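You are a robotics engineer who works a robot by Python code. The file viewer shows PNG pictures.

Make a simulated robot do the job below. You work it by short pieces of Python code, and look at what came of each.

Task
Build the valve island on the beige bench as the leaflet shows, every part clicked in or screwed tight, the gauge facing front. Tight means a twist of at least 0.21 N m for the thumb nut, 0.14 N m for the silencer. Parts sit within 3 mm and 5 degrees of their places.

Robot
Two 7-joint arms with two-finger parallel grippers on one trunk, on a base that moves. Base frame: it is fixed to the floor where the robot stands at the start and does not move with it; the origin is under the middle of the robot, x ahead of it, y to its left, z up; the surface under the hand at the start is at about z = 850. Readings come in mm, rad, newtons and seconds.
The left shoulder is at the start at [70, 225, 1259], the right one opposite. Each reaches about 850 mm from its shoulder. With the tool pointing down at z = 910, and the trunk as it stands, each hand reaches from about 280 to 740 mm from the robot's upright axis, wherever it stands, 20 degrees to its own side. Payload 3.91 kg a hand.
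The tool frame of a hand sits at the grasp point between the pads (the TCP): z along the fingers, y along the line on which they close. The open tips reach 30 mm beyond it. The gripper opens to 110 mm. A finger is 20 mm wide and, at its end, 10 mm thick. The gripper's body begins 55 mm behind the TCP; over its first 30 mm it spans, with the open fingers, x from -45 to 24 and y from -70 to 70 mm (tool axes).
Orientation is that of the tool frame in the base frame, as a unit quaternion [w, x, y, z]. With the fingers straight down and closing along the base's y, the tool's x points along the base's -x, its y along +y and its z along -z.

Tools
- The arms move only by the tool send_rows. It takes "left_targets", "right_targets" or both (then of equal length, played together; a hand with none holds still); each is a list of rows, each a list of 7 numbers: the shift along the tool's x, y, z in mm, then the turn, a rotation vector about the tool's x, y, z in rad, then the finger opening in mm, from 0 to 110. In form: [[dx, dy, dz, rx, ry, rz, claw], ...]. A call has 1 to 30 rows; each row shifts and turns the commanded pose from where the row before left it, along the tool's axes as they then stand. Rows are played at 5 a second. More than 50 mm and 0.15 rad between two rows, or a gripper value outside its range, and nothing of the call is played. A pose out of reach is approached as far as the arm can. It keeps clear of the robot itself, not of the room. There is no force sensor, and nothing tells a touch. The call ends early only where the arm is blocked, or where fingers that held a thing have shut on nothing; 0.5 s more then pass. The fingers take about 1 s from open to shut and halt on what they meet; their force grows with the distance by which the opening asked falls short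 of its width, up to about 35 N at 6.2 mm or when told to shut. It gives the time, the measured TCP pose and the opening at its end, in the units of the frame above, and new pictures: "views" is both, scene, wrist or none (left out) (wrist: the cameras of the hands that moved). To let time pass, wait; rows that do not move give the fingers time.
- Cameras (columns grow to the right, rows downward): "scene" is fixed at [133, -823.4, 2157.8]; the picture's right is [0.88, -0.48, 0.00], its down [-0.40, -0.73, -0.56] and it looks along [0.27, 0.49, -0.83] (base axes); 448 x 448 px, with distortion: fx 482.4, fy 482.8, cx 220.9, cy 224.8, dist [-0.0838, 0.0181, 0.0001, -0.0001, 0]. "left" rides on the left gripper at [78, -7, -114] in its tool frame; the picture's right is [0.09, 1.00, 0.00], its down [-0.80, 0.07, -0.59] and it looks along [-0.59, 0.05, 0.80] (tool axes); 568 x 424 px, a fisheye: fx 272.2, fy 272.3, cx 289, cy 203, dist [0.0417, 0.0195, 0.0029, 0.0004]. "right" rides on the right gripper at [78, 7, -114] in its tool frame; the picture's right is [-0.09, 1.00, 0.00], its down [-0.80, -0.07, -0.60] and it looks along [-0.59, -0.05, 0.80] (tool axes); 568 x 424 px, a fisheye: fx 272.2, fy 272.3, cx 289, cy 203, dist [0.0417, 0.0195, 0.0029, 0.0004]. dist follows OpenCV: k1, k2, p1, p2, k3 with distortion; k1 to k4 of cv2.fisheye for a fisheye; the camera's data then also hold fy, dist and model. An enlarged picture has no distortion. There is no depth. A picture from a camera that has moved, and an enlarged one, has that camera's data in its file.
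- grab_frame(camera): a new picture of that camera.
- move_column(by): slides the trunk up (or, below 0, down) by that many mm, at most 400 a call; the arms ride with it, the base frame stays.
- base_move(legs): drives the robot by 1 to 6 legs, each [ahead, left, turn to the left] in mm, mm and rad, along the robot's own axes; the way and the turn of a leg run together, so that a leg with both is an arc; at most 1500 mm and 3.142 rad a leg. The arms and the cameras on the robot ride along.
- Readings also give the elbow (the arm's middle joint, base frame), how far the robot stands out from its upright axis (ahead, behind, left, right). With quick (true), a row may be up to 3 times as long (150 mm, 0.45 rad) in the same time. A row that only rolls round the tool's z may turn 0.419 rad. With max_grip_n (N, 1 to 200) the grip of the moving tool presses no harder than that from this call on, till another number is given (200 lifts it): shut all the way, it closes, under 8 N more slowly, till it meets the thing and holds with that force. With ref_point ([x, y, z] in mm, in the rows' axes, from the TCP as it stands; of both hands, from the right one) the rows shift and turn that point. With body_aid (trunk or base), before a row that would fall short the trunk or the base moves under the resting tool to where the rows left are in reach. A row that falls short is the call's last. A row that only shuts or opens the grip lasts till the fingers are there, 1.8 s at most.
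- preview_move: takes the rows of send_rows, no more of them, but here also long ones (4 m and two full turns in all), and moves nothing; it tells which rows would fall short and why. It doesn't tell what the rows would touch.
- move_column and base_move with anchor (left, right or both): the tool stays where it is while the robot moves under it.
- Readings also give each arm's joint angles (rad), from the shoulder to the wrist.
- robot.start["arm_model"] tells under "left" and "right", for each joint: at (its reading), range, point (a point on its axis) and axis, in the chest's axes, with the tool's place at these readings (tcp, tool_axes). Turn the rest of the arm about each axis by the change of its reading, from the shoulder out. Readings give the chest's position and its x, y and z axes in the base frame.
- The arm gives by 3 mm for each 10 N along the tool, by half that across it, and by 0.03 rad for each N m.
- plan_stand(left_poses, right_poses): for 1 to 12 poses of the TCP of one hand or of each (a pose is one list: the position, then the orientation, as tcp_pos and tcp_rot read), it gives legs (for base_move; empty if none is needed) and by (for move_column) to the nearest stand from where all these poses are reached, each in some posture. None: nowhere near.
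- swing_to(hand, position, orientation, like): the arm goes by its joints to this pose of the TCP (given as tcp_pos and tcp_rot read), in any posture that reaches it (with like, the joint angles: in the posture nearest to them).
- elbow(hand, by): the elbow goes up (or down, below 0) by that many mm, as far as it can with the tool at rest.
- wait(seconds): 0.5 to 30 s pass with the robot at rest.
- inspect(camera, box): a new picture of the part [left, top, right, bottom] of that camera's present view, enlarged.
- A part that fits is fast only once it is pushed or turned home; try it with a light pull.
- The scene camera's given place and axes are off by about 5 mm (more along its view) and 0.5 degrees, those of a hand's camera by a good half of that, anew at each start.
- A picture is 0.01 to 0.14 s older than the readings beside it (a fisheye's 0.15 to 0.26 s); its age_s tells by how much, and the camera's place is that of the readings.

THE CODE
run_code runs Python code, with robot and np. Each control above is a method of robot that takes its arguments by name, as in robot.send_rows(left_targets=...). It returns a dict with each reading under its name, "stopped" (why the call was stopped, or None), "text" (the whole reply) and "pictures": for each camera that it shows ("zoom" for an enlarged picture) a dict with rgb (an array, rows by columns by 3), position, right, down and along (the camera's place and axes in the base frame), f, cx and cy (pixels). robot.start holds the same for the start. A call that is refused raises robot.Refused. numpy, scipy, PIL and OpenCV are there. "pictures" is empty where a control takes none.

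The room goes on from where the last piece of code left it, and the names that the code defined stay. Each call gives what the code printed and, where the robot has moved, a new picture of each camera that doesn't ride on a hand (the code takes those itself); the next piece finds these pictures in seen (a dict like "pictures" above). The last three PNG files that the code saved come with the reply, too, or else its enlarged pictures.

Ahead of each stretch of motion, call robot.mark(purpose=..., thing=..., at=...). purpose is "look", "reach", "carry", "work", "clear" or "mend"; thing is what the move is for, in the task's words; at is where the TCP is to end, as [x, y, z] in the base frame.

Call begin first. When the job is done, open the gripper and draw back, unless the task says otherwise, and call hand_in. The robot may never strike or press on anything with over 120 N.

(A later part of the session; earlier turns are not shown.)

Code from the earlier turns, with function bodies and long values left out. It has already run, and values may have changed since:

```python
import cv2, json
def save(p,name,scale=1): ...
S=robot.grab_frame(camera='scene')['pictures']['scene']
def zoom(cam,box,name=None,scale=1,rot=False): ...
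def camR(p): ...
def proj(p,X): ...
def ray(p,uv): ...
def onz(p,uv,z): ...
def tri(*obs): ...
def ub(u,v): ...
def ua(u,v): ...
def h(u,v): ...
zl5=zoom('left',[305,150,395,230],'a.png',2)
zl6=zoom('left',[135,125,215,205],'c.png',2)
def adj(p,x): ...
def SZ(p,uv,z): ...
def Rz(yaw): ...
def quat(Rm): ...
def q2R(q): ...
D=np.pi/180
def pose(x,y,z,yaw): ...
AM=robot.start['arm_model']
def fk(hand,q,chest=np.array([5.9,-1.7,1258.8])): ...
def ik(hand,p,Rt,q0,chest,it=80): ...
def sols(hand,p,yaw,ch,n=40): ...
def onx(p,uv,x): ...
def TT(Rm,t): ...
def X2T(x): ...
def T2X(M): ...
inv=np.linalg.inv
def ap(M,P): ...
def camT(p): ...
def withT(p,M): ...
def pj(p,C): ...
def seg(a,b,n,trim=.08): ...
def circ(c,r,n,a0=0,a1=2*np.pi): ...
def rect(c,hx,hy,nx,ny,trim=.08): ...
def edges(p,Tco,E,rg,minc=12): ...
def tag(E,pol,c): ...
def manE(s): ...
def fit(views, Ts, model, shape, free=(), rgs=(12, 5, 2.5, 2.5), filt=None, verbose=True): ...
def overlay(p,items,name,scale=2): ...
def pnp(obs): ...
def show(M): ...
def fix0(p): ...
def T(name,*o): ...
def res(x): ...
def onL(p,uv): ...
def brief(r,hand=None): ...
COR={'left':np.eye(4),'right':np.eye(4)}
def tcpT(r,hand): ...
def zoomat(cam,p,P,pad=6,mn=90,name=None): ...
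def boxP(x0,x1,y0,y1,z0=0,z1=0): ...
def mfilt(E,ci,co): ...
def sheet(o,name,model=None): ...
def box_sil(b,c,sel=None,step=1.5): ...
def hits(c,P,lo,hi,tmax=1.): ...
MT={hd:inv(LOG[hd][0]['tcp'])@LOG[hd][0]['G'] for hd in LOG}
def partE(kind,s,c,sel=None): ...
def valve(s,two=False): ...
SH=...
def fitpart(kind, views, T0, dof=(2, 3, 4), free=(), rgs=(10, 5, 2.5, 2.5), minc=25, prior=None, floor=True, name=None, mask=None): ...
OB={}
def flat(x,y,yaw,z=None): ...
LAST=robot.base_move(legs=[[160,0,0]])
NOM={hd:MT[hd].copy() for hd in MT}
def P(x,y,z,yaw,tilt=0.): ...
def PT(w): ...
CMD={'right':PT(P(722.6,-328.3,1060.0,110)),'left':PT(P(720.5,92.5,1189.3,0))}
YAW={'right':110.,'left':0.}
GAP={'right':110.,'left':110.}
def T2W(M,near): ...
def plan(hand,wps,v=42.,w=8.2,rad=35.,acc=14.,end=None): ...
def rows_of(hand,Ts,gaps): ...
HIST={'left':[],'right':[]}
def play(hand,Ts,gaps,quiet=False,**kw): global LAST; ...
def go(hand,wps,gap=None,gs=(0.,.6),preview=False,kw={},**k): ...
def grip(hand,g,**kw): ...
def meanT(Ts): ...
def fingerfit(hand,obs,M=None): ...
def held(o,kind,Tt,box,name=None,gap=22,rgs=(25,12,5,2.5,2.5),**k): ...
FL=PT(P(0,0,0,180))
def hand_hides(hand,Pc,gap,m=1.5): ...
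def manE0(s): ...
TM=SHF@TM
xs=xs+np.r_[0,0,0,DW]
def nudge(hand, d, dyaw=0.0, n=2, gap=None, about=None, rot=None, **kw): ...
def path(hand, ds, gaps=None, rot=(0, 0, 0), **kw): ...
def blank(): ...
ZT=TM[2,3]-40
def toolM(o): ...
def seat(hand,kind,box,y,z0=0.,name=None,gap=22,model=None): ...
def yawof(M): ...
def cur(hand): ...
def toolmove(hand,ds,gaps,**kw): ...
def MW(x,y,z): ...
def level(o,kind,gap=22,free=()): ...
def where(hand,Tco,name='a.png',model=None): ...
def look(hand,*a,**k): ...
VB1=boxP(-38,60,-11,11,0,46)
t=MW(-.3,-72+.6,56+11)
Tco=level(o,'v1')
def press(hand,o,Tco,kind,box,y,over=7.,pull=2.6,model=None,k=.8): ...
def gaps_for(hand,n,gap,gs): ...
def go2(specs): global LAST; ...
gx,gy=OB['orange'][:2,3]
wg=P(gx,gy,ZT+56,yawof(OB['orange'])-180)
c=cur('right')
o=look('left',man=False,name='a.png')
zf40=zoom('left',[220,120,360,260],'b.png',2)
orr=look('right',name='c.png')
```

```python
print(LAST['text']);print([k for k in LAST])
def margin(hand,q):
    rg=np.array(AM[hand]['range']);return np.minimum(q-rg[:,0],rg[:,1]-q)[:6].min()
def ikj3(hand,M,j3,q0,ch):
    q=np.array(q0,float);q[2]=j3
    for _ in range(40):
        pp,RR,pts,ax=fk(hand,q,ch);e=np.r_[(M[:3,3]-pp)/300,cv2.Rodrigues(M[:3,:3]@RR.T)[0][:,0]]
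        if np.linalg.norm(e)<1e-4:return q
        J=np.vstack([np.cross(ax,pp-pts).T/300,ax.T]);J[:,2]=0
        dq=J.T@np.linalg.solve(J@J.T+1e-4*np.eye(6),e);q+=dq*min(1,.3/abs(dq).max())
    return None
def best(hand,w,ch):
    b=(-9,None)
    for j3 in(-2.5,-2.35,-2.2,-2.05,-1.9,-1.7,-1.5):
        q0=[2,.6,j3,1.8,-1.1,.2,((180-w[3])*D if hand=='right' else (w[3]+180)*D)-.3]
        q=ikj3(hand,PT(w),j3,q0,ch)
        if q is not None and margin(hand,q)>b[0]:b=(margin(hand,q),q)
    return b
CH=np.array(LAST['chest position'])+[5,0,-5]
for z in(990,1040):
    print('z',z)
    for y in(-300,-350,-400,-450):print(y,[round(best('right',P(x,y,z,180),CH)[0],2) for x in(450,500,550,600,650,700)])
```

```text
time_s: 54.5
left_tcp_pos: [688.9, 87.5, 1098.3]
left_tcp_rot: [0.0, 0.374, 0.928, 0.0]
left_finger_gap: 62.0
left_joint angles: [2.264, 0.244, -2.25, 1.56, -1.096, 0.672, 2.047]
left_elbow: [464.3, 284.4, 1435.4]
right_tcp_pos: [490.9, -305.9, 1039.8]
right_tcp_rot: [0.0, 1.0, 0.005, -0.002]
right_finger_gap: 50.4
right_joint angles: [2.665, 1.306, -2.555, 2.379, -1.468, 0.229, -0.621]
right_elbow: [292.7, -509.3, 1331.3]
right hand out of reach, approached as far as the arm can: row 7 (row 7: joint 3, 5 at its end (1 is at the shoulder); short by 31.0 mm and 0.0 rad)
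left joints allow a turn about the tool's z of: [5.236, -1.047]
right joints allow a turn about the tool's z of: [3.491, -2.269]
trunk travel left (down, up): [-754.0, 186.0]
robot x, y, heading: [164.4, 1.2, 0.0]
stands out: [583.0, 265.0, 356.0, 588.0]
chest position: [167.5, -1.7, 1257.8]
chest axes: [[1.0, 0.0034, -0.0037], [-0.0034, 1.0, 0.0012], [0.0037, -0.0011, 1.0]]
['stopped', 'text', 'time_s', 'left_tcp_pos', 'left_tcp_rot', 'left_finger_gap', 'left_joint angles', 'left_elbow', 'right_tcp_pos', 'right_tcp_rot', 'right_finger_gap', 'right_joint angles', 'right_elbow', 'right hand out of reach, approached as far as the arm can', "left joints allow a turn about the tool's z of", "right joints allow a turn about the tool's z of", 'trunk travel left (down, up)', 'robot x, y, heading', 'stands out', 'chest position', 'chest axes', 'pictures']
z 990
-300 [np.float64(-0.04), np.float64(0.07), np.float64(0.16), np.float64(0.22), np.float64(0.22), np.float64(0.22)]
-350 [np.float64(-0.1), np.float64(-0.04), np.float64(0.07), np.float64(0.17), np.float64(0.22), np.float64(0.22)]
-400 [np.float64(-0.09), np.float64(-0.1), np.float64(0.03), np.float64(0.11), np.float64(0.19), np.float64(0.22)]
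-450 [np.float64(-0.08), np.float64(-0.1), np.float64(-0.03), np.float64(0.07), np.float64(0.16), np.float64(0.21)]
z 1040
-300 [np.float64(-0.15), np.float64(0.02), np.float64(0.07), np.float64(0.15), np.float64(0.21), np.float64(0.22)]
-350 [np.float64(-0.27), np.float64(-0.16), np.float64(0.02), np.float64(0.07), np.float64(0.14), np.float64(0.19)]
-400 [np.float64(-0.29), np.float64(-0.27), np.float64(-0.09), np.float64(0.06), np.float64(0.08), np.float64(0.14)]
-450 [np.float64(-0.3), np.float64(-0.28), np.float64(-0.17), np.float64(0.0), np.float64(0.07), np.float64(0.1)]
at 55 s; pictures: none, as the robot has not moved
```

```python
print(robot.preview_move(right_targets=[[0,0,0,0,0,0,50]])['text'])
CMD['left']=PT(P(720.5,92.5,1189.3,0));YAW['left']=0
Ts,_=plan('left',[wg+[0,0,75,0,0],wg]);print([T2W(t,0) for t in Ts[4:8]])
xa=fingerfit('left',[(zf40,62,-1,(84,251)),(zf40,62,1,(1028,329)),(zl6,110,-1,(803,389)),(zl5,110,1,(1000,238))])
xb=fingerfit('left',[(zf40,62,-1,(138,472)),(zf40,62,1,(933,545)),(zl6,110,-1,(920,738)),(zl5,110,1,(826,560))])
z50=zoom('right',[220,120,360,260],'a.png',2)
ol3=look('left',rgs=(12,6,3,2.5));print(show(ol3['G']@ol3['Tcm']),show(inv(ol3['tcp'])@ol3['G']))
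zh3=zoomat('right',orr['p'],boxP(305,425,-490,-370,850,935),pad=0);znA3=zoomat('right',orr['p'],boxP(315,345,-303,-273,850,866),name='b.png')
```

```text
every row is in reach
[array([ 701.02,   88.96, 1130.66,  -28.02,    0.  ]), array([ 695.45,   87.95, 1113.9 ,  -36.02,    0.  ]), array([ 689.89,   86.94, 1097.15,  -44.03,    0.  ]), array([ 684.32,   85.93, 1080.4 ,  -52.03,    0.  ])]
[ 8.62 -0.78 29.05  4.2 ] [-0.28  0.17 -0.26 -0.15  0.2  -0.34  0.16  0.33]
[-10.84  -0.76  29.22   0.87] [-0.23  4.37  0.24 -1.73  0.02 -1.1  -0.02 -0.69]
fit n 777 med 0.109 in 1.0
manifold seen at [ 513.88 -130.57  893.58   -0.     -0.14    0.23]
[ 512.89 -131.95  892.71   -0.11    0.02    0.2 ] [  79.13   -6.61 -114.6   -29.36  -26.97   81.82]
at 55 s; pictures: scene, a.png, b.png
```

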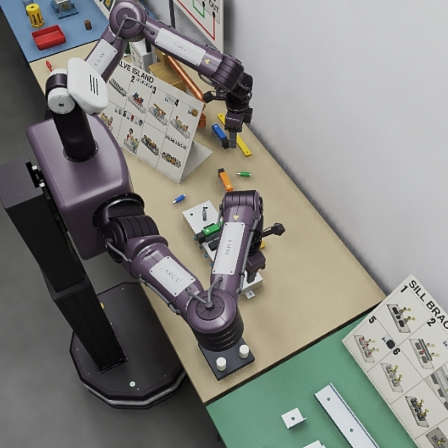

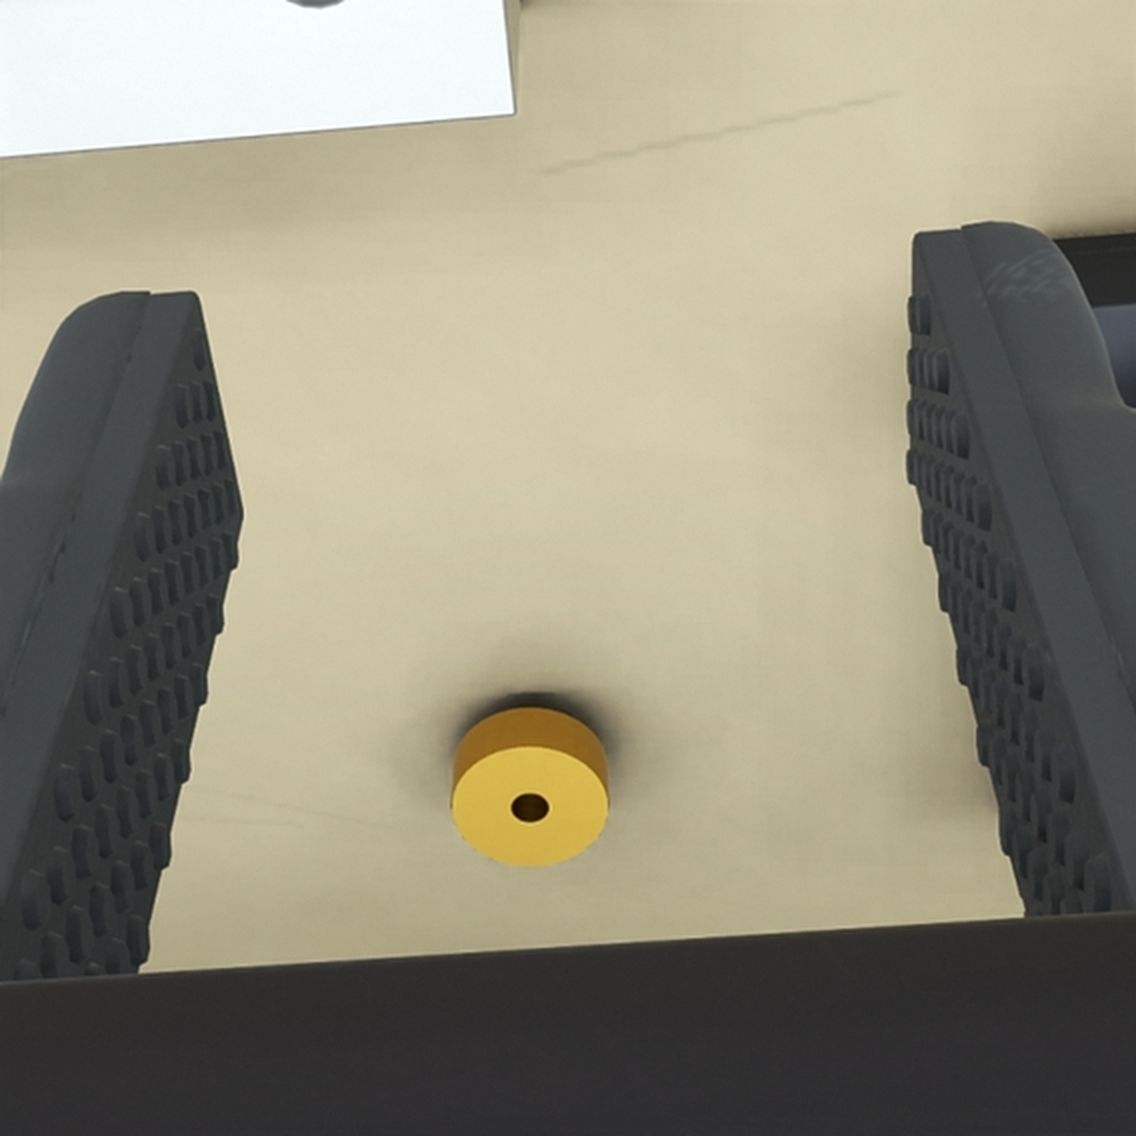

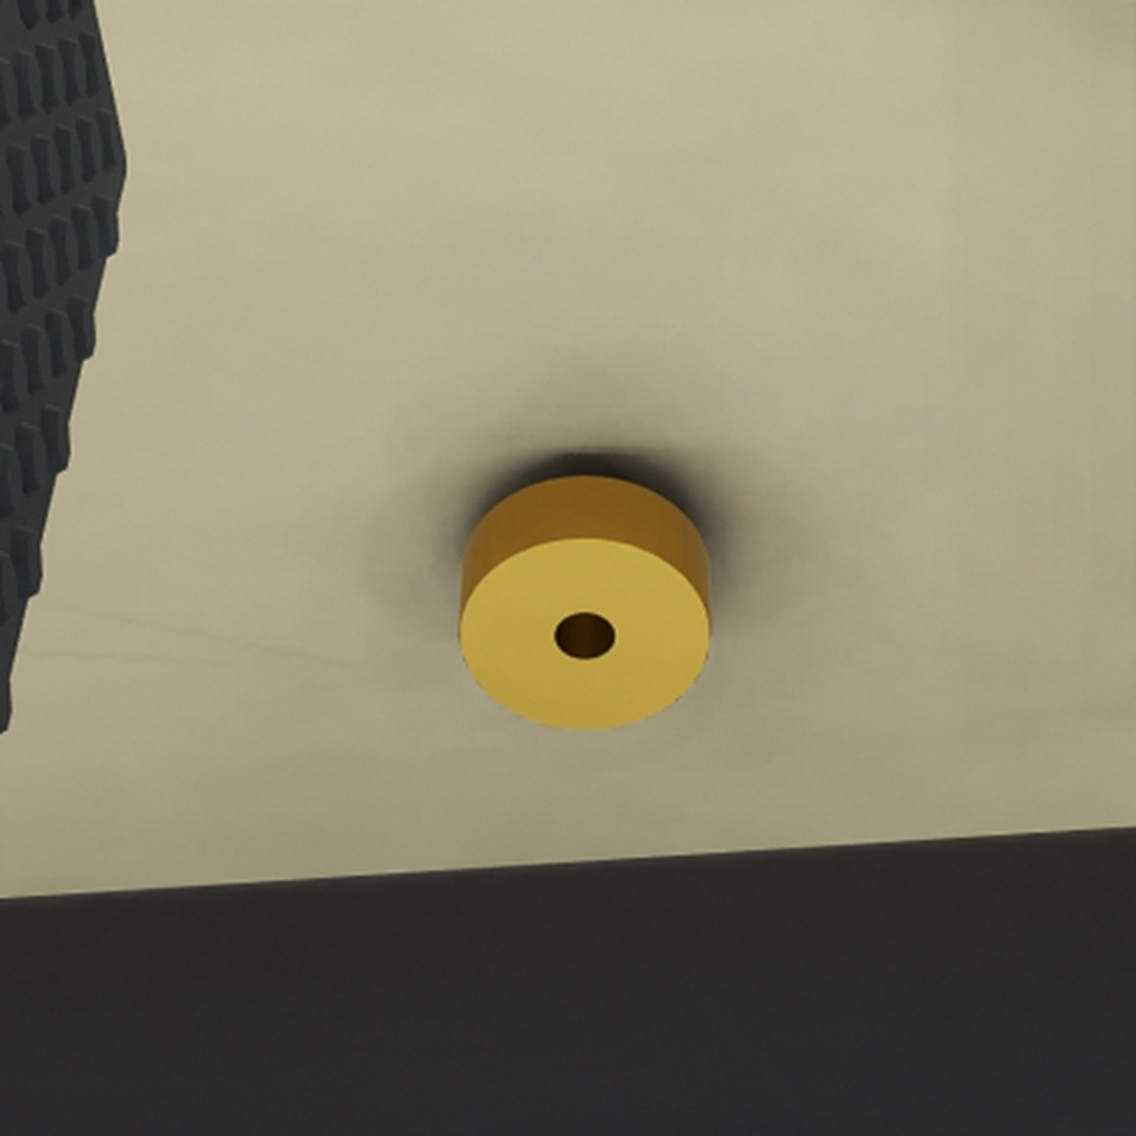

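```python
MT['left']=NOM['left'].copy();MT['left'][:3,3]=[79.35,-6.23,-113.8];COR['left']=inv(NOM['left'])@MT['left']
CMD['left']=Ts[6];YAW['left']=-44;GAP['left']=62
tr=ap(TM,toolM(orr)[:3,3]);print(tr)
CMD['right']=PT(P(*((tr+np.array(LAST['right_tcp_pos']))/2),180.25));YAW['right']=180.25;GAP['right']=50
def okprev(**kw):
    t=robot.preview_move(**kw)['text']
    if 'every row is in reach' not in t: raise RuntimeError('preview: '+t)
_send=robot.send_rows
def send(**kw):
    okprev(**{k:v for k,v in kw.items() if k.endswith('_targets')})
    r=_send(**kw)
    if 'out of reach' in r['text'] and not r['stopped']: r['stopped']='short'
    return r
def play(hand,Ts,gaps,quiet=False,**kw):
    global LAST
    rows=rows_of(hand,Ts,gaps)
    for i in range(0,len(rows),30):
        LAST=send(**{hand+'_targets':rows[i:i+30]},**kw);j=min(i+30,len(rows))-1
        for t in Ts[i:j+1]: YAW[hand]=T2W(t,YAW[hand])[3]
        CMD[hand]=Ts[j];GAP[hand]=gaps[j]
        if LAST['stopped']:
            print(LAST['text']);raise RuntimeError('stopped: '+str(LAST['stopped']))
    HIST[hand].append((CMD[hand].copy(),tcpT(LAST,hand)))
    if not quiet:
        brief(LAST,hand);print('  rows',len(rows),'meas-cmd',np.array(LAST[hand+'_tcp_pos'])-CMD[hand][:3,3],show(inv(CMD[hand])@tcpT(LAST,hand))[3:])
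    return LAST
def go(hand,wps,gap=None,gs=(0.,.6),preview=False,kw={},**k):
    Ts,yaw=plan(hand,wps,**k);gaps=gaps_for(hand,len(Ts),gap,gs)
    if preview:
        print(len(Ts),robot.preview_move(**{hand+'_targets':rows_of(hand,Ts,gaps)[:30]})['text']);return Ts
    return play(hand,Ts,gaps,**kw)
def go2(specs):
    global LAST
    pl={}
    for hand,(wps,gap,gs) in specs.items():
        Ts,yaw=plan(hand,wps);pl[hand]=[Ts,gaps_for(hand,len(Ts),gap,gs),yaw]
    n=max(len(v[0]) for v in pl.values());assert n<=30;kw={}
    for hand,v in pl.items():
        v[1]=v[1]+[v[1][-1]]*(n-len(v[0]));v[0]=v[0]+[v[0][-1]]*(n-len(v[0]));kw[hand+'_targets']=rows_of(hand,v[0],v[1])
    LAST=send(**kw)
    for hand,v in pl.items(): CMD[hand]=v[0][-1];GAP[hand]=v[1][-1];YAW[hand]=v[2];print(hand,'meas-cmd',np.array(LAST[hand+'_tcp_pos'])-CMD[hand][:3,3])
    brief(LAST)
    if LAST['stopped']: raise RuntimeError(LAST['text'])
wg=P(gx,gy,ZT+58,yawof(OB['orange'])-180)
go2({'right':([P(570,-330,1025,180),P(620,-400,1000,180)],None,(0,1)),'left':([wg+[0,0,75,0,0],wg],40,(0,.6))})
o=look('left',man=False)
Tt=held(o,'v1',FL@TT(np.eye(3),[0,0,-56]),VB1,'a.png',gap=40,prior=np.array([.01,.01,.02,99,99,99]))
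```

```text
[ 491.73 -306.68 1039.97]
right meas-cmd [-0.6  2.5  1.3]
left meas-cmd [-1.8   0.32  1.5 ]
left [649.2  80.2 908.6] yaw,tx,ty [-99.66   0.07  -0.09] gap 40.1 q [ 1.84  0.28 -2.23  1.63 -0.98  0.22  1.16] el [ 517.   293.9 1324. ]
right [ 619.4 -397.5 1001.3] yaw,tx,ty [-179.77    0.      0.  ] gap 50.4 q [ 2.26  1.14 -2.42  1.76 -1.31  0.22 -1.04] el [ 348.4 -492.3 1332.1]
t 57.6 stopped None chest [ 167.6   -1.6 1257.2]
v1 n [117] med 0.05 in 0.96 [ -2.25   2.29  53.22 179.52   0.86   2.79] {}
in tool [ -2.25  -2.29 -53.22  -0.45   1.78  -0.55]
at 58 s; pictures: scene, a.png
```

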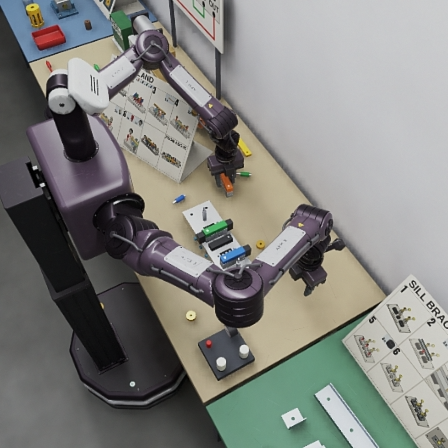

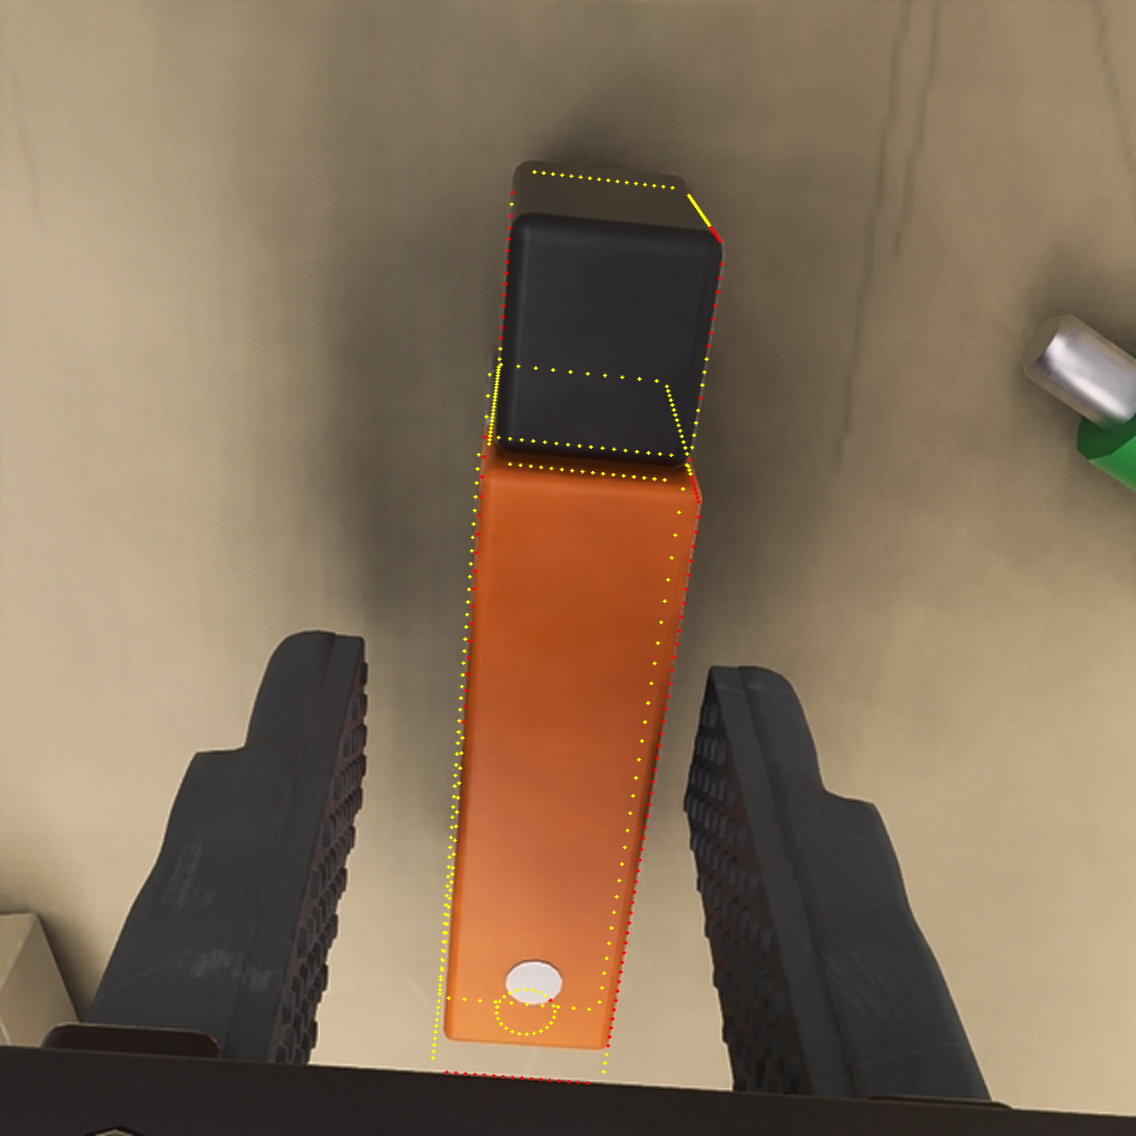

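```python
Tt=held(o,'v1',FL@TT(np.eye(3),[0,-2.5,-58]),VB1,gap=40,prior=np.array([.01,.01,.02,99,99,99]),rgs=(10,5,2.5,2.5),minc=15)
overlay(o['zp'],[(o['Tco'],partE('v1',SH['v1'],inv(o['Tco'])[:3,3])[0],(255,0,0))],'a.png',1)
```

```text
v1 n [176] med 0.03 in 0.96 [  -1.57    2.55   58.95 -179.62   -0.31    0.26] {}
in tool [ -1.57  -2.55 -58.95   0.38  -0.17  -0.2 ]
at 58 s; pictures: a.png
```

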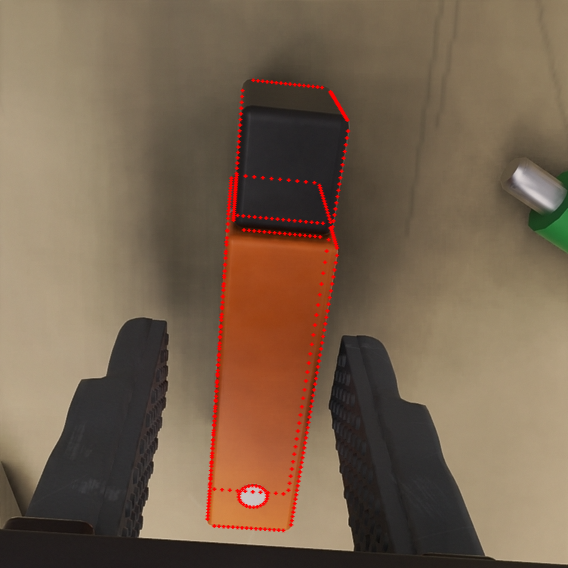

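```python
t=MW(1.5,-36,57+11);c=cur('left')
wps=lambda c:[c+[0,0,95,0,0],P(600,-100,1012,-165),P(t[0],t[1],1012,-179.8),P(*t,-179.8)]
go('left',wps(c),preview=True)
toolmove('left',[[-1.3,2.4,2],[-1.3,2.4,2]],[40,0])
robot.mark(purpose='carry',thing='orange valve',at=list(map(float,MW(0,-36,57))))
go('left',wps(cur('left')),rad=30)
o=look('left',name='a.png')
Tt=held(o,'v1',FL@TT(np.eye(3),[0,0,-57.5]),VB1,'b.png',prior=np.array([.01,.02,.02,99,99,99]),rgs=(12,6,2.5,2.5),minc=15);print('tool',show(toolM(o)@inv(FL)));Tco=level(o,'v1')
```

```text
17 every row is in reach
left [650.4  79.7 906.4] yaw,tx,ty [-99.66   0.16  -0.01] gap 21.6 q [ 1.83  0.27 -2.23  1.62 -0.98  0.22  1.15] el [ 517.6  291.7 1322. ]
t 58.4 stopped None chest [ 167.6   -1.6 1257.2]
  rows 2 meas-cmd [-2.74  1.52  1.3 ] [ 0.01  0.16 -0.3 ]
left [ 513.1 -164.4  956.4] yaw,tx,ty [-179.66   -0.12    0.23] gap 21.6 q [ 1.83 -0.34 -1.93  1.46 -1.15  0.29  0.25] el [ 499.6  109.1 1325.5]
t 62.8 stopped None chest [ 166.6   -3.9 1258.2]
  rows 17 meas-cmd [-2.47  2.39 -0.7 ] [-0.11 -0.23 -0.14]
fit n 280 med 0.091 in 0.96
manifold seen at [ 514.32 -130.19  889.11    0.17   -0.17    0.23]
v1 n [183] med 0.03 in 0.95 [  0.7    0.14  56.19 179.83   0.16  -0.96] {}
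in tool [  0.7   -0.14 -56.19  -0.17  -0.61  -0.1 ]
part in manifold [ -0.3  -34.45  10.64  -0.44  -0.06   0.05]
tool [ -0.46 -34.05  66.82  -0.27   0.55   0.15]
v1 n [186] med 0.26 in 0.89 [ -0.29 -34.12  10.67   0.     0.     0.  ] {}
at 63 s; pictures: scene, a.png, b.png
```

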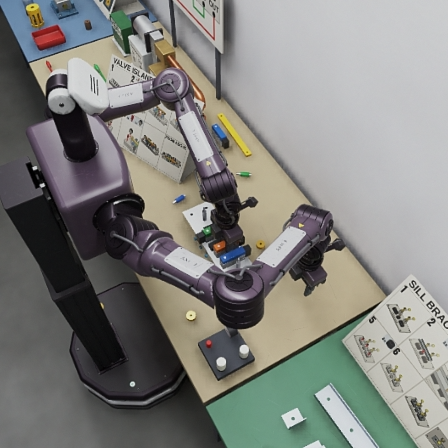

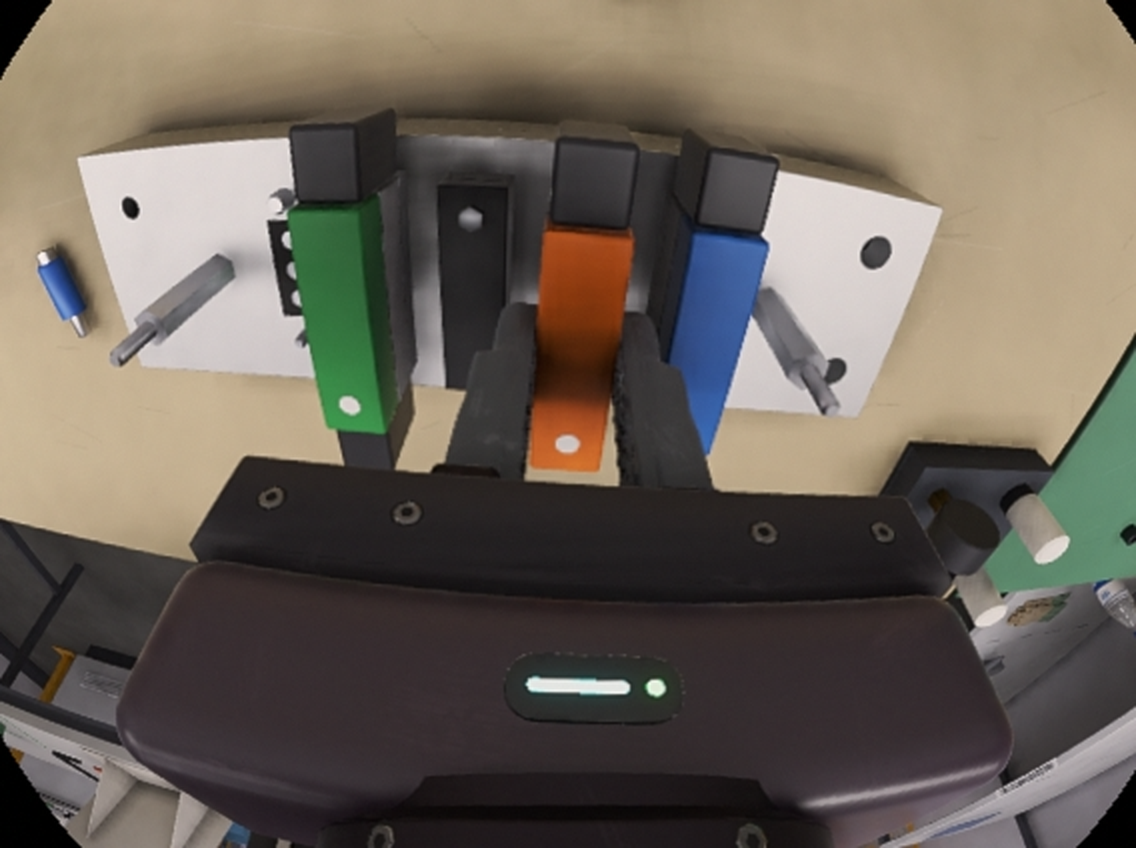

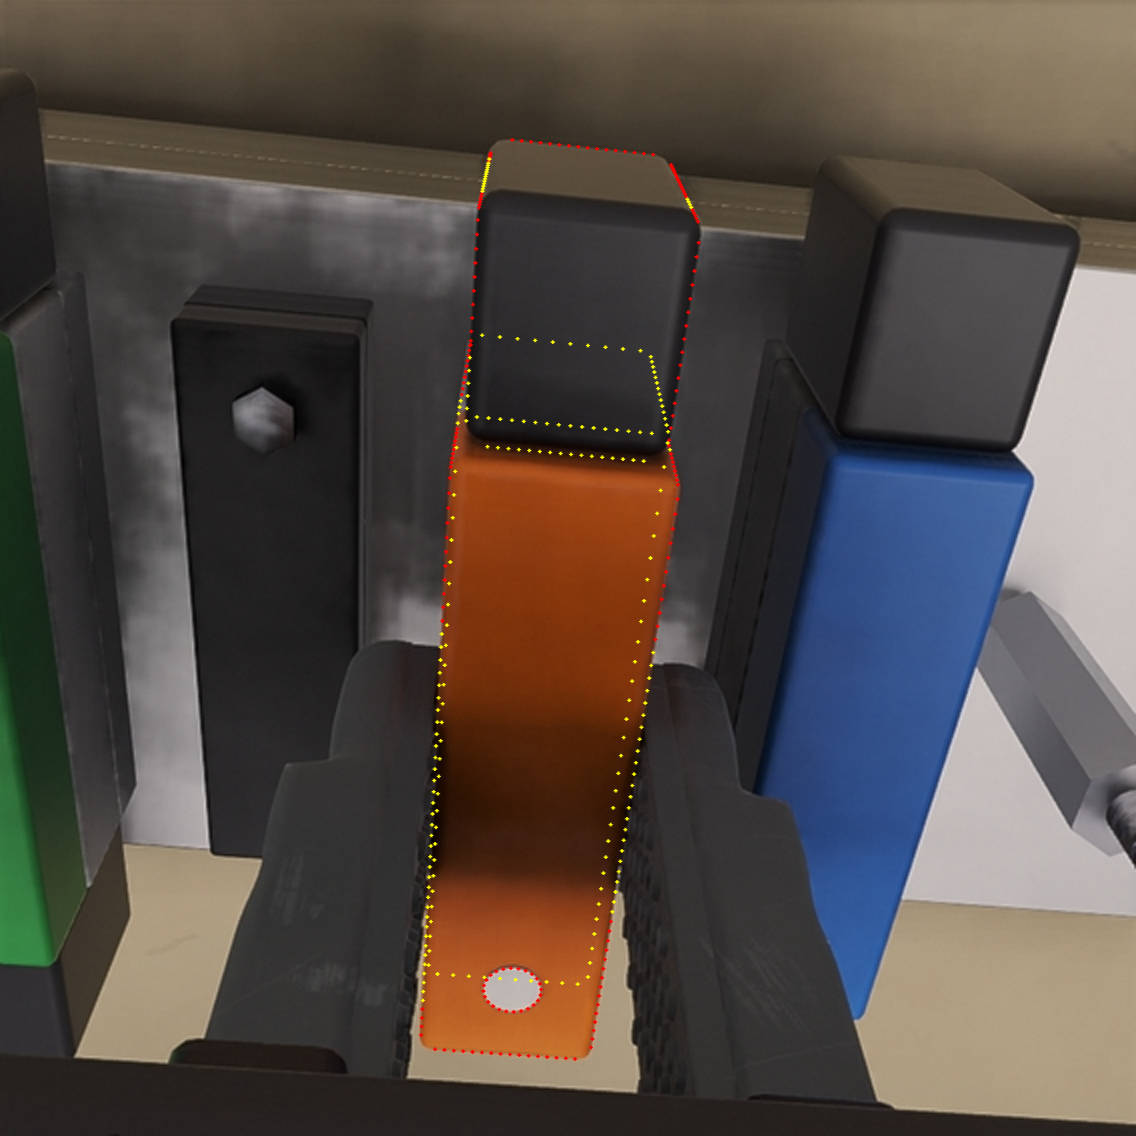

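```python
path('left',[[.4,-1.6,-1.3]])
o=where('left',Tco)
if np.linalg.norm(o['Tmo'][:2,3]-[0,-36])<1.1:
    robot.mark(purpose='work',thing='orange valve',at=list(map(float,MW(0,-36,56))))
    o=press('left',o,Tco,'v1',VB1,-36)
```

```text
left [ 514.2 -166.3  955.8] yaw,tx,ty [-179.54   -0.12    0.34] gap 21.6 q [ 1.83 -0.34 -1.93  1.46 -1.15  0.29  0.25] el [ 500.6  106.7 1323. ]
t 63.3 stopped None chest [ 166.8   -3.8 1258.2]
  rows 1 meas-cmd [-1.78  2.09  0.  ] [-0.11 -0.34 -0.26]
fit n 275 med 0.1 in 0.98
manifold seen at [ 512.16 -132.89  887.99    0.14   -0.09    0.21]
part [  1.01 -34.77  10.67  -0.08  -0.1    0.06] tool [  0.74 -34.63  66.82  -0.35   0.45   0.21] tool-cmd [-1.17  2.97  0.12]
at 63 s; pictures: scene, a.png
```

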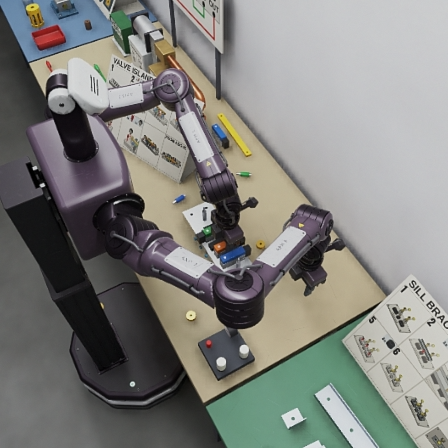

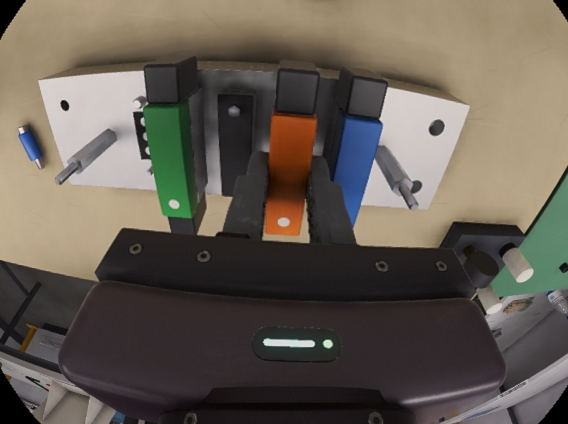

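```python
o=where('left',Tco)
e=np.array([0,-36])-o['Tmo'][:2,3]
path('left',[[e[0]*.8,e[1]*.8,-1],[e[0]*.8,e[1]*.8,-2.5]])
o=where('left',Tco)
if np.linalg.norm(o['Tmo'][:2,3]-[0,-36])<1.1:
    robot.mark(purpose='work',thing='orange valve',at=list(map(float,MW(0,-36,56))))
    o=press('left',o,Tco,'v1',VB1,-36)
```

```text
fit n 277 med 0.102 in 0.97
manifold seen at [ 512.16 -132.89  887.99    0.14   -0.09    0.21]
part [  1.01 -34.77  10.67  -0.08  -0.1    0.06] tool [  0.74 -34.63  66.82  -0.35   0.45   0.21] tool-cmd [-1.17  2.97  0.12]
left [ 514.3 -169.   955. ] yaw,tx,ty [-179.66   -0.12    0.23] gap 21.6 q [ 1.83 -0.35 -1.93  1.45 -1.15  0.29  0.25] el [ 499.4  105.  1324.4]
t 64.1 stopped None chest [ 166.2   -3.7 1258.3]
  rows 2 meas-cmd [-0.88  0.38  1.7 ] [-0.11 -0.23 -0.14]
fit n 260 med 0.114 in 0.98
manifold seen at [ 513.67 -130.57  890.41    0.15   -0.02    0.13]
part [ -0.56 -37.86   8.4   -0.01  -0.2    0.06] tool [ -0.93 -37.78  64.55  -0.29   0.35   0.2 ] tool-cmd [-2.02  0.8   0.35]
at 64 s; pictures: scene, a.png
```

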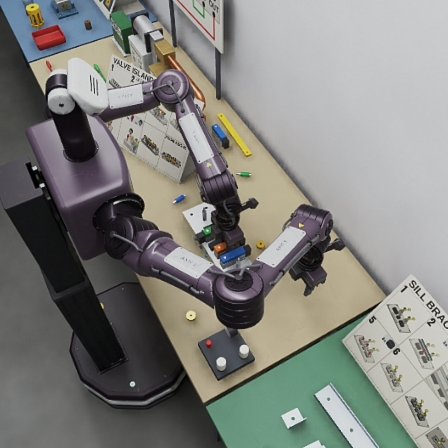

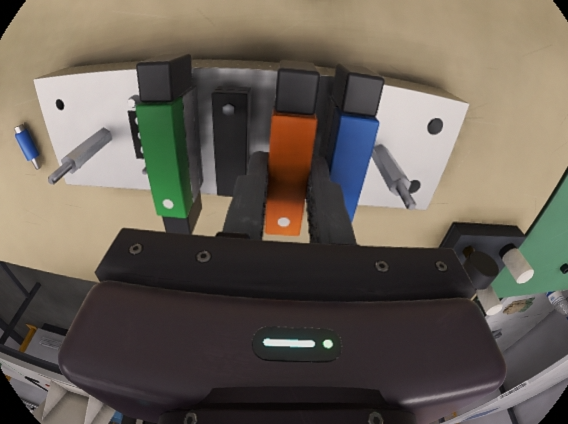

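```python
robot.mark(purpose='work',thing='orange valve',at=list(map(float,MW(0,-36,56))))
o=press('left',o,Tco,'v1',VB1,-36,k=.65)
```

```text
left [ 514.3 -166.5  946.1] yaw,tx,ty [-179.43    0.     -0.57] gap 21.6 q [ 1.79 -0.35 -1.93  1.44 -1.17  0.25  0.24] el [ 503.1  105.2 1313.8]
t 65.4 stopped None chest [ 165.2   -3.5 1259.6]
  rows 5 meas-cmd [-1.23  1.67  7.65] [-0.    0.57 -0.41]
fit n 249 med 0.107 in 0.96
manifold seen at [ 513.49 -131.05  888.68    0.42   -0.52    0.21]
part [  0.54 -36.04   0.44  -0.1   -0.39   0.26] tool [ -0.02 -35.87  56.59  -0.37   0.16   0.41] tool-cmd [-1.48  1.49  7.24]
left [ 514.5 -166.7  946.3] yaw,tx,ty [-179.54    0.35   -0.34] gap 21.6 q [ 1.79 -0.35 -1.92  1.44 -1.18  0.26  0.24] el [ 503.1  105.2 1313.8]
t 66.0 stopped None chest [ 168.4   -4.2 1258.1]
  rows 3 meas-cmd [-1.03  1.47 -1.75] [ 0.34  0.34 -0.3 ]
fit n 232 med 0.088 in 0.97
manifold seen at [ 512.56 -128.37  890.45    0.29    0.09    0.18]
tool [ -0.4  -36.09  56.33  -0.03  -0.29   0.32]
v1 n [186] med 0.25 in 0.82 [  0.26 -36.11   0.32   0.     0.     0.43] {}
at 66 s; pictures: scene, a.png
```

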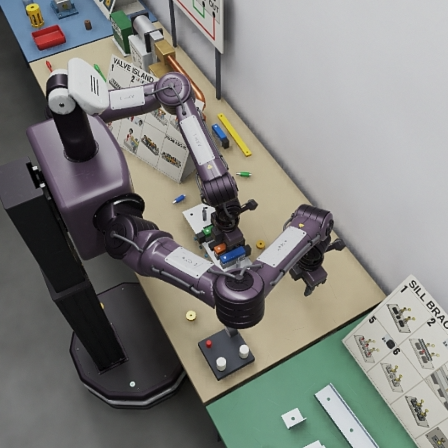

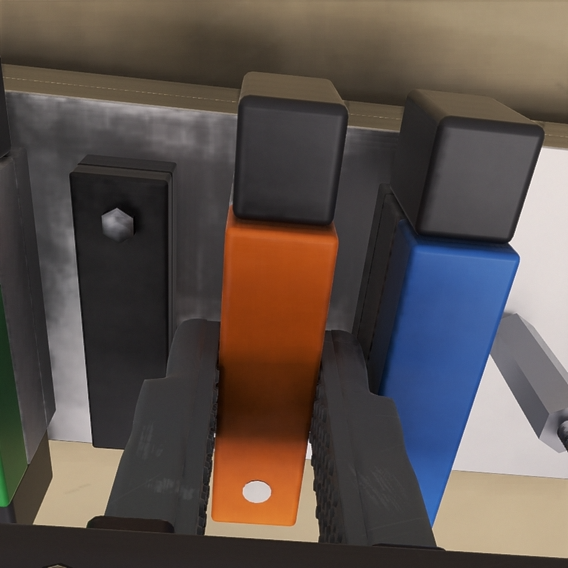

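```python
def line(a,b,n): return np.linspace(a,b,n)
LA,LB,LC=np.array([515.5,177.7,853.5]),np.array([659,238,1112.]),np.array([494,634,1112.])
OBS={'leaflet':(np.array([LA+(LB-LA)*s+(LC-LB)*t for s in np.linspace(0,1,30) for t in np.linspace(0,1,40)]),2),
     'welder':(np.vstack([line([692,329,905],[692,329,1046],15),line([692,329,1046],[692,600,1046],25),line([692,329,905],[692,600,905],25)]),17),
     'post':(line([845,495,850],[845,495,1400],40),15),'wall':(np.array([[885,y,z] for y in range(-100,600,15) for z in range(850,1400,15)],float),0)}
def dbox(P_,lo,hi): return np.linalg.norm(np.maximum(np.maximum(np.array(lo)-P_,P_-np.array(hi)),0),axis=1).min()
def dseg(P_,a,b):
    t=np.clip((P_-a)@(b-a)/max((b-a)@(b-a),1e-9),0,1);return np.linalg.norm(P_-a-t[:,None]*(b-a),axis=1).min()
def dcyl(P_,c,ax,r,hl):
    d=P_-c;a=d@ax;rr=np.linalg.norm(d-a[:,None]*ax,axis=1);return np.hypot(np.maximum(abs(a)-hl,0),np.maximum(rr-r,0)).min()
def clear(hand,M,q):
    _,_,pts,ax=fk(hand,q,CH);out={}
    for n,(O,r) in OBS.items():
        Pt=ap(inv(M),O)
        d=dict(fing=dbox(Pt,[-12,-36,-55],[12,36,30]),body=dbox(Pt,[-45,-71,-120],[30,71,-55]),disc=dcyl(Pt,np.array([0,0,-145]),np.array([0,0,1.]),48,30),cam=dseg(Pt,np.array([90,0,-130.]),np.array([30,0,-135.]))-36,
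          j6=dcyl(O,pts[5],ax[5],48,52),j5=dcyl(O,pts[4],ax[4],55,55),fore=dseg(O,pts[3],pts[4])-50,upper=dseg(O,pts[2],pts[3])-70)
        k=min(d,key=d.get);out[n]=(k,round(float(d[k]-r)))
    return out
def grasp_tilt(Tobj,tilt,xt=8,zt=27):
    th=tilt*D;return Tobj@TT(np.eye(3),[xt+30*np.sin(th),0,zt+30*np.cos(th)])@PT(P(0,0,0,180,-tilt))
for tilt in(15,20,25,30):
    M=grasp_tilt(OB['blue1'],tilt)
    for j3 in(-2.0,-2.3,-2.55):
        q=ikj3('left',M,j3,[1.8,.3,j3,1.2,-1,.5,-2.2],CH);print(tilt,q,clear('left',M,q))
for tilt in(0,):
  for dy in(0,-40):
    M=PT(P(802.8+dy*.04,290.8+dy,ZT+32,-92.4,tilt))
    for j3 in(-2.0,-2.3,-2.55):
        q=ikj3('left',M,j3,[1.8,.3,j3,1.2,-1,.5,.8],CH);print('bar',dy,q,clear('left',M,q))
zoomat('scene',adj(S,xs),[CMD['left'][:3,3]+[0,0,z] for z in(-30,340)],pad=25,name='a.png');print(CMD['left'][:3,3])
```

```text
15 [ 1.61  0.49 -2.    1.13 -1.37 -0.01 -2.49] {'leaflet': ('j6', 19), 'welder': ('body', 1), 'post': ('body', 171), 'wall': ('j5', 65)}
15 [ 1.75  0.41 -2.3   1.2  -1.2   0.2  -2.37] {'leaflet': ('j6', 15), 'welder': ('body', 1), 'post': ('body', 171), 'wall': ('body', 70)}
15 [ 1.86  0.32 -2.55  1.26 -1.01  0.36 -2.23] {'leaflet': ('j5', 12), 'welder': ('body', 1), 'post': ('body', 171), 'wall': ('body', 70)}
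20 [ 1.59  0.43 -2.    1.1  -1.42 -0.07 -2.46] {'leaflet': ('fore', 21), 'welder': ('body', 9), 'post': ('body', 179), 'wall': ('j5', 62)}
20 [ 1.73  0.35 -2.3   1.17 -1.26  0.15 -2.35] {'leaflet': ('fore', 26), 'welder': ('body', 9), 'post': ('body', 179), 'wall': ('body', 70)}
20 [ 1.84  0.26 -2.55  1.23 -1.08  0.33 -2.21] {'leaflet': ('j6', 22), 'welder': ('body', 9), 'post': ('body', 179), 'wall': ('body', 70)}
25 [ 1.57  0.37 -2.    1.05 -1.48 -0.13 -2.44] {'leaflet': ('fore', 19), 'welder': ('body', 17), 'post': ('body', 188), 'wall': ('j5', 59)}
25 [ 1.7   0.29 -2.3   1.12 -1.32  0.11 -2.33] {'leaflet': ('fore', 28), 'welder': ('body', 17), 'post': ('body', 188), 'wall': ('body', 70)}
25 [ 1.8   0.19 -2.55  1.19 -1.14  0.3  -2.2 ] {'leaflet': ('fore', 34), 'welder': ('body', 17), 'post': ('body', 188), 'wall': ('body', 70)}
30 [ 1.54  0.31 -2.    0.99 -1.53 -0.19 -2.42] {'leaflet': ('fore', 17), 'welder': ('fing', 22), 'post': ('fing', 190), 'wall': ('j5', 55)}
30 [ 1.67  0.23 -2.3   1.07 -1.38  0.07 -2.32] {'leaflet': ('fore', 31), 'welder': ('fing', 22), 'post': ('fing', 190), 'wall': ('j5', 68)}
30 [ 1.77  0.13 -2.55  1.14 -1.22  0.27 -2.2 ] {'leaflet': ('fore', 41), 'welder': ('fing', 22), 'post': ('fing', 190), 'wall': ('body', 71)}
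bar 0 [ 1.49  0.34 -2.    0.6  -1.24  0.33  0.28] {'leaflet': ('fore', 21), 'welder': ('body', 24), 'post': ('cam', 70), 'wall': ('body', 10)}
bar 0 [ 1.59  0.34 -2.3   0.74 -1.06  0.53  0.49] {'leaflet': ('fore', 25), 'welder': ('body', 24), 'post': ('cam', 70), 'wall': ('body', 10)}
bar 0 [ 1.68  0.3  -2.55  0.85 -0.83  0.66  0.71] {'leaflet': ('fore', 25), 'welder': ('body', 24), 'post': ('cam', 70), 'wall': ('body', 10)}
bar -40 [ 1.5   0.31 -2.    0.67 -1.23  0.31  0.38] {'leaflet': ('fore', 19), 'welder': ('body', 43), 'post': ('cam', 108), 'wall': ('body', 12)}
bar -40 [ 1.61  0.29 -2.3   0.79 -1.04  0.51  0.59] {'leaflet': ('fore', 21), 'welder': ('body', 43), 'post': ('cam', 108), 'wall': ('body', 12)}
bar -40 [ 1.7   0.25 -2.55  0.9  -0.81  0.64  0.81] {'leaflet': ('fore', 21), 'welder': ('body', 43), 'post': ('cam', 108), 'wall': ('body', 12)}
[ 515.53 -168.17  948.05]
at 66 s; pictures: a.png
```

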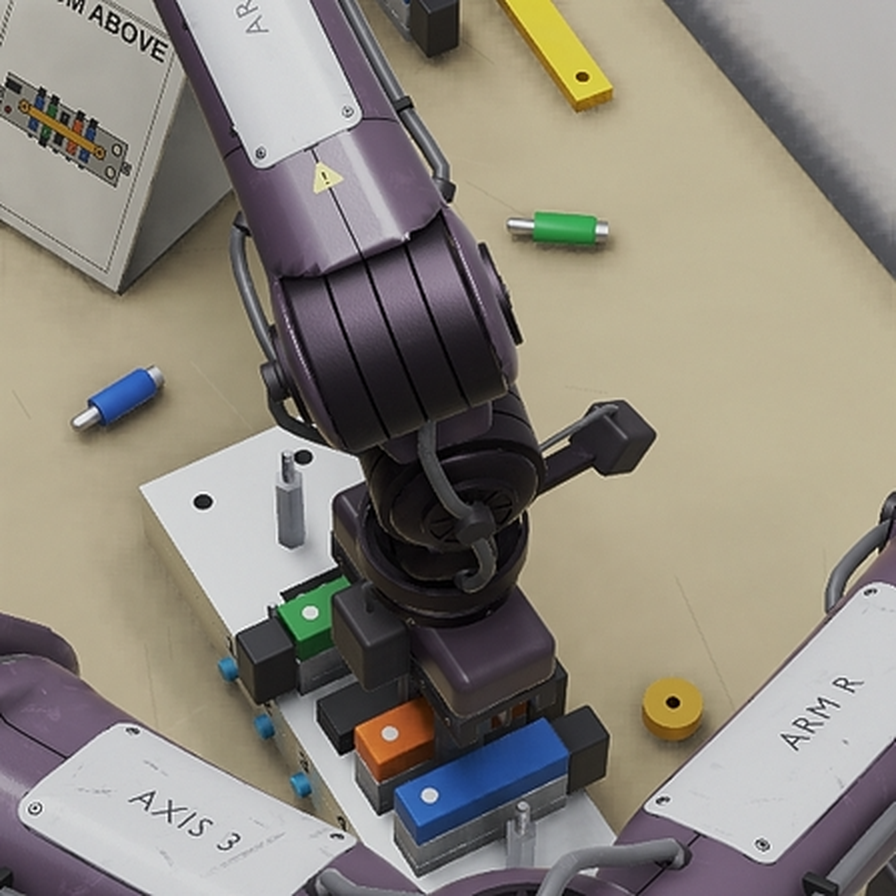

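```python
CMD['left'][:3,3]+=[-1.8,1.7,.1]
def check(hand,Ts,j3s=(-2.0,-2.3)):
    worst={}
    for j3 in j3s:
        q=np.array(LAST[hand+'_joint angles'])
        for i,M in enumerate(Ts):
            q2=ikj3(hand,M,j3,q,CH)
            if q2 is None: print('no ik',i);continue
            q=q2
            for n,(k,d) in clear(hand,M,q).items():
                if n not in worst or d<worst[n][1]:worst[n]=(k,d,i,j3)
    print(worst)
Mg=grasp_tilt(OB['blue1'],22);wg=T2W(Mg,-270);print(wg)
c=cur('left')
wps=[c+[0,0,70,0,0],P(690,40,1020,-245,-16),wg+[0,-75,75,0,0],wg+[0,-16,40,0,0],wg]
Ts=go('left',wps,gap=38,gs=(.4,.5),preview=True);check('left',Ts)
Mp=grasp_tilt(TM@TT(np.eye(3),[0,72,0]),22);wp=T2W(Mp,-180);print(wp,best('left',wp,CH),best('left',wp+[0,0,70,0,0],CH))
```

```text
[ 743.51  278.94  903.92 -270.31  -22.  ]
20 every row is in reach
{'leaflet': ('fore', 20, 19, -2.0), 'welder': ('body', 12, 19, -2.0), 'post': ('body', 183, 19, -2.0), 'wall': ('j5', 61, 18, -2.0)}
[ 532.8   -58.71  943.92 -179.73  -22.  ] (np.float64(0.35843281820904366), array([ 1.8 , -0.04, -2.05,  1.51, -1.1 ,  0.64, -0.  ])) (np.float64(0.3754571297814891), array([ 2.01, -0.03, -2.05,  1.6 , -1.04,  0.82,  0.08]))
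at 66 s; pictures: scene
```

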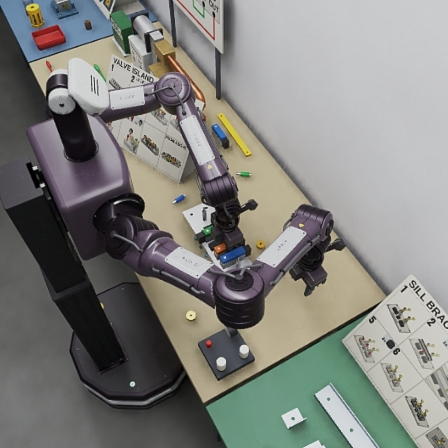

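```python
robot.mark(purpose='clear',thing='orange valve',at=[514,-167,1015])
grip('left',27)
robot.mark(purpose='reach',thing='second blue valve',at=list(map(float,wg[:3])))
go('left',wps[:-1],gap=38,gs=(.4,.5))
print(clear('left',CMD['left'],np.array(LAST['left_joint angles'])))
o=look('left',man=False,name='a.png')
Tt=held(o,'v1',inv(CMD['left'])@OB['blue1'],VB1,'b.png',gap=38,prior=np.array([.01,.01,.02,99,99,99]),minc=15);print(show(CMD['left']@Tt),show(OB['blue1']))
zoom('scene',[110,20,290,200],'c.png',2);
```

```text
left [ 512.8 -166.3  949. ] yaw,tx,ty [-179.54   -0.12    0.11] gap 26.3 q [ 1.79 -0.34 -1.92  1.44 -1.17  0.26  0.23] el [ 504.4  109.  1313.2]
t 67.6 stopped None chest [ 167.9   -4.  1258.5]
  rows 1 meas-cmd [-0.93  0.17  0.85] [-0.11 -0.11 -0.3 ]
left [743.4 264.7 943.3] yaw,tx,ty [89.78 22.    0.12] gap 37.5 q [ 1.86  0.26 -2.42  1.23 -1.24  0.28 -2.26] el [ 517.3  291.  1325.8]
t 71.8 stopped None chest [ 168.    -1.5 1256.9]
  rows 19 meas-cmd [-0.11  1.76 -0.62] [-0.23  0.   -0.02]
{'leaflet': ('j6', 31), 'welder': ('body', 28), 'post': ('body', 199), 'wall': ('body', 70)}
v1 n [219] med 0.04 in 0.99 [   2.82   -0.63   98.58 -176.27    0.47   35.67] {}
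in tool [  2.82   0.63 -98.58   0.16 -22.88   0.3 ]
[744.33 297.25 851.46  -0.53  -0.86 -90.04] [743.62 298.17 849.1    0.     0.   -90.31]
at 72 s; pictures: scene, a.png, b.png, c.png
```

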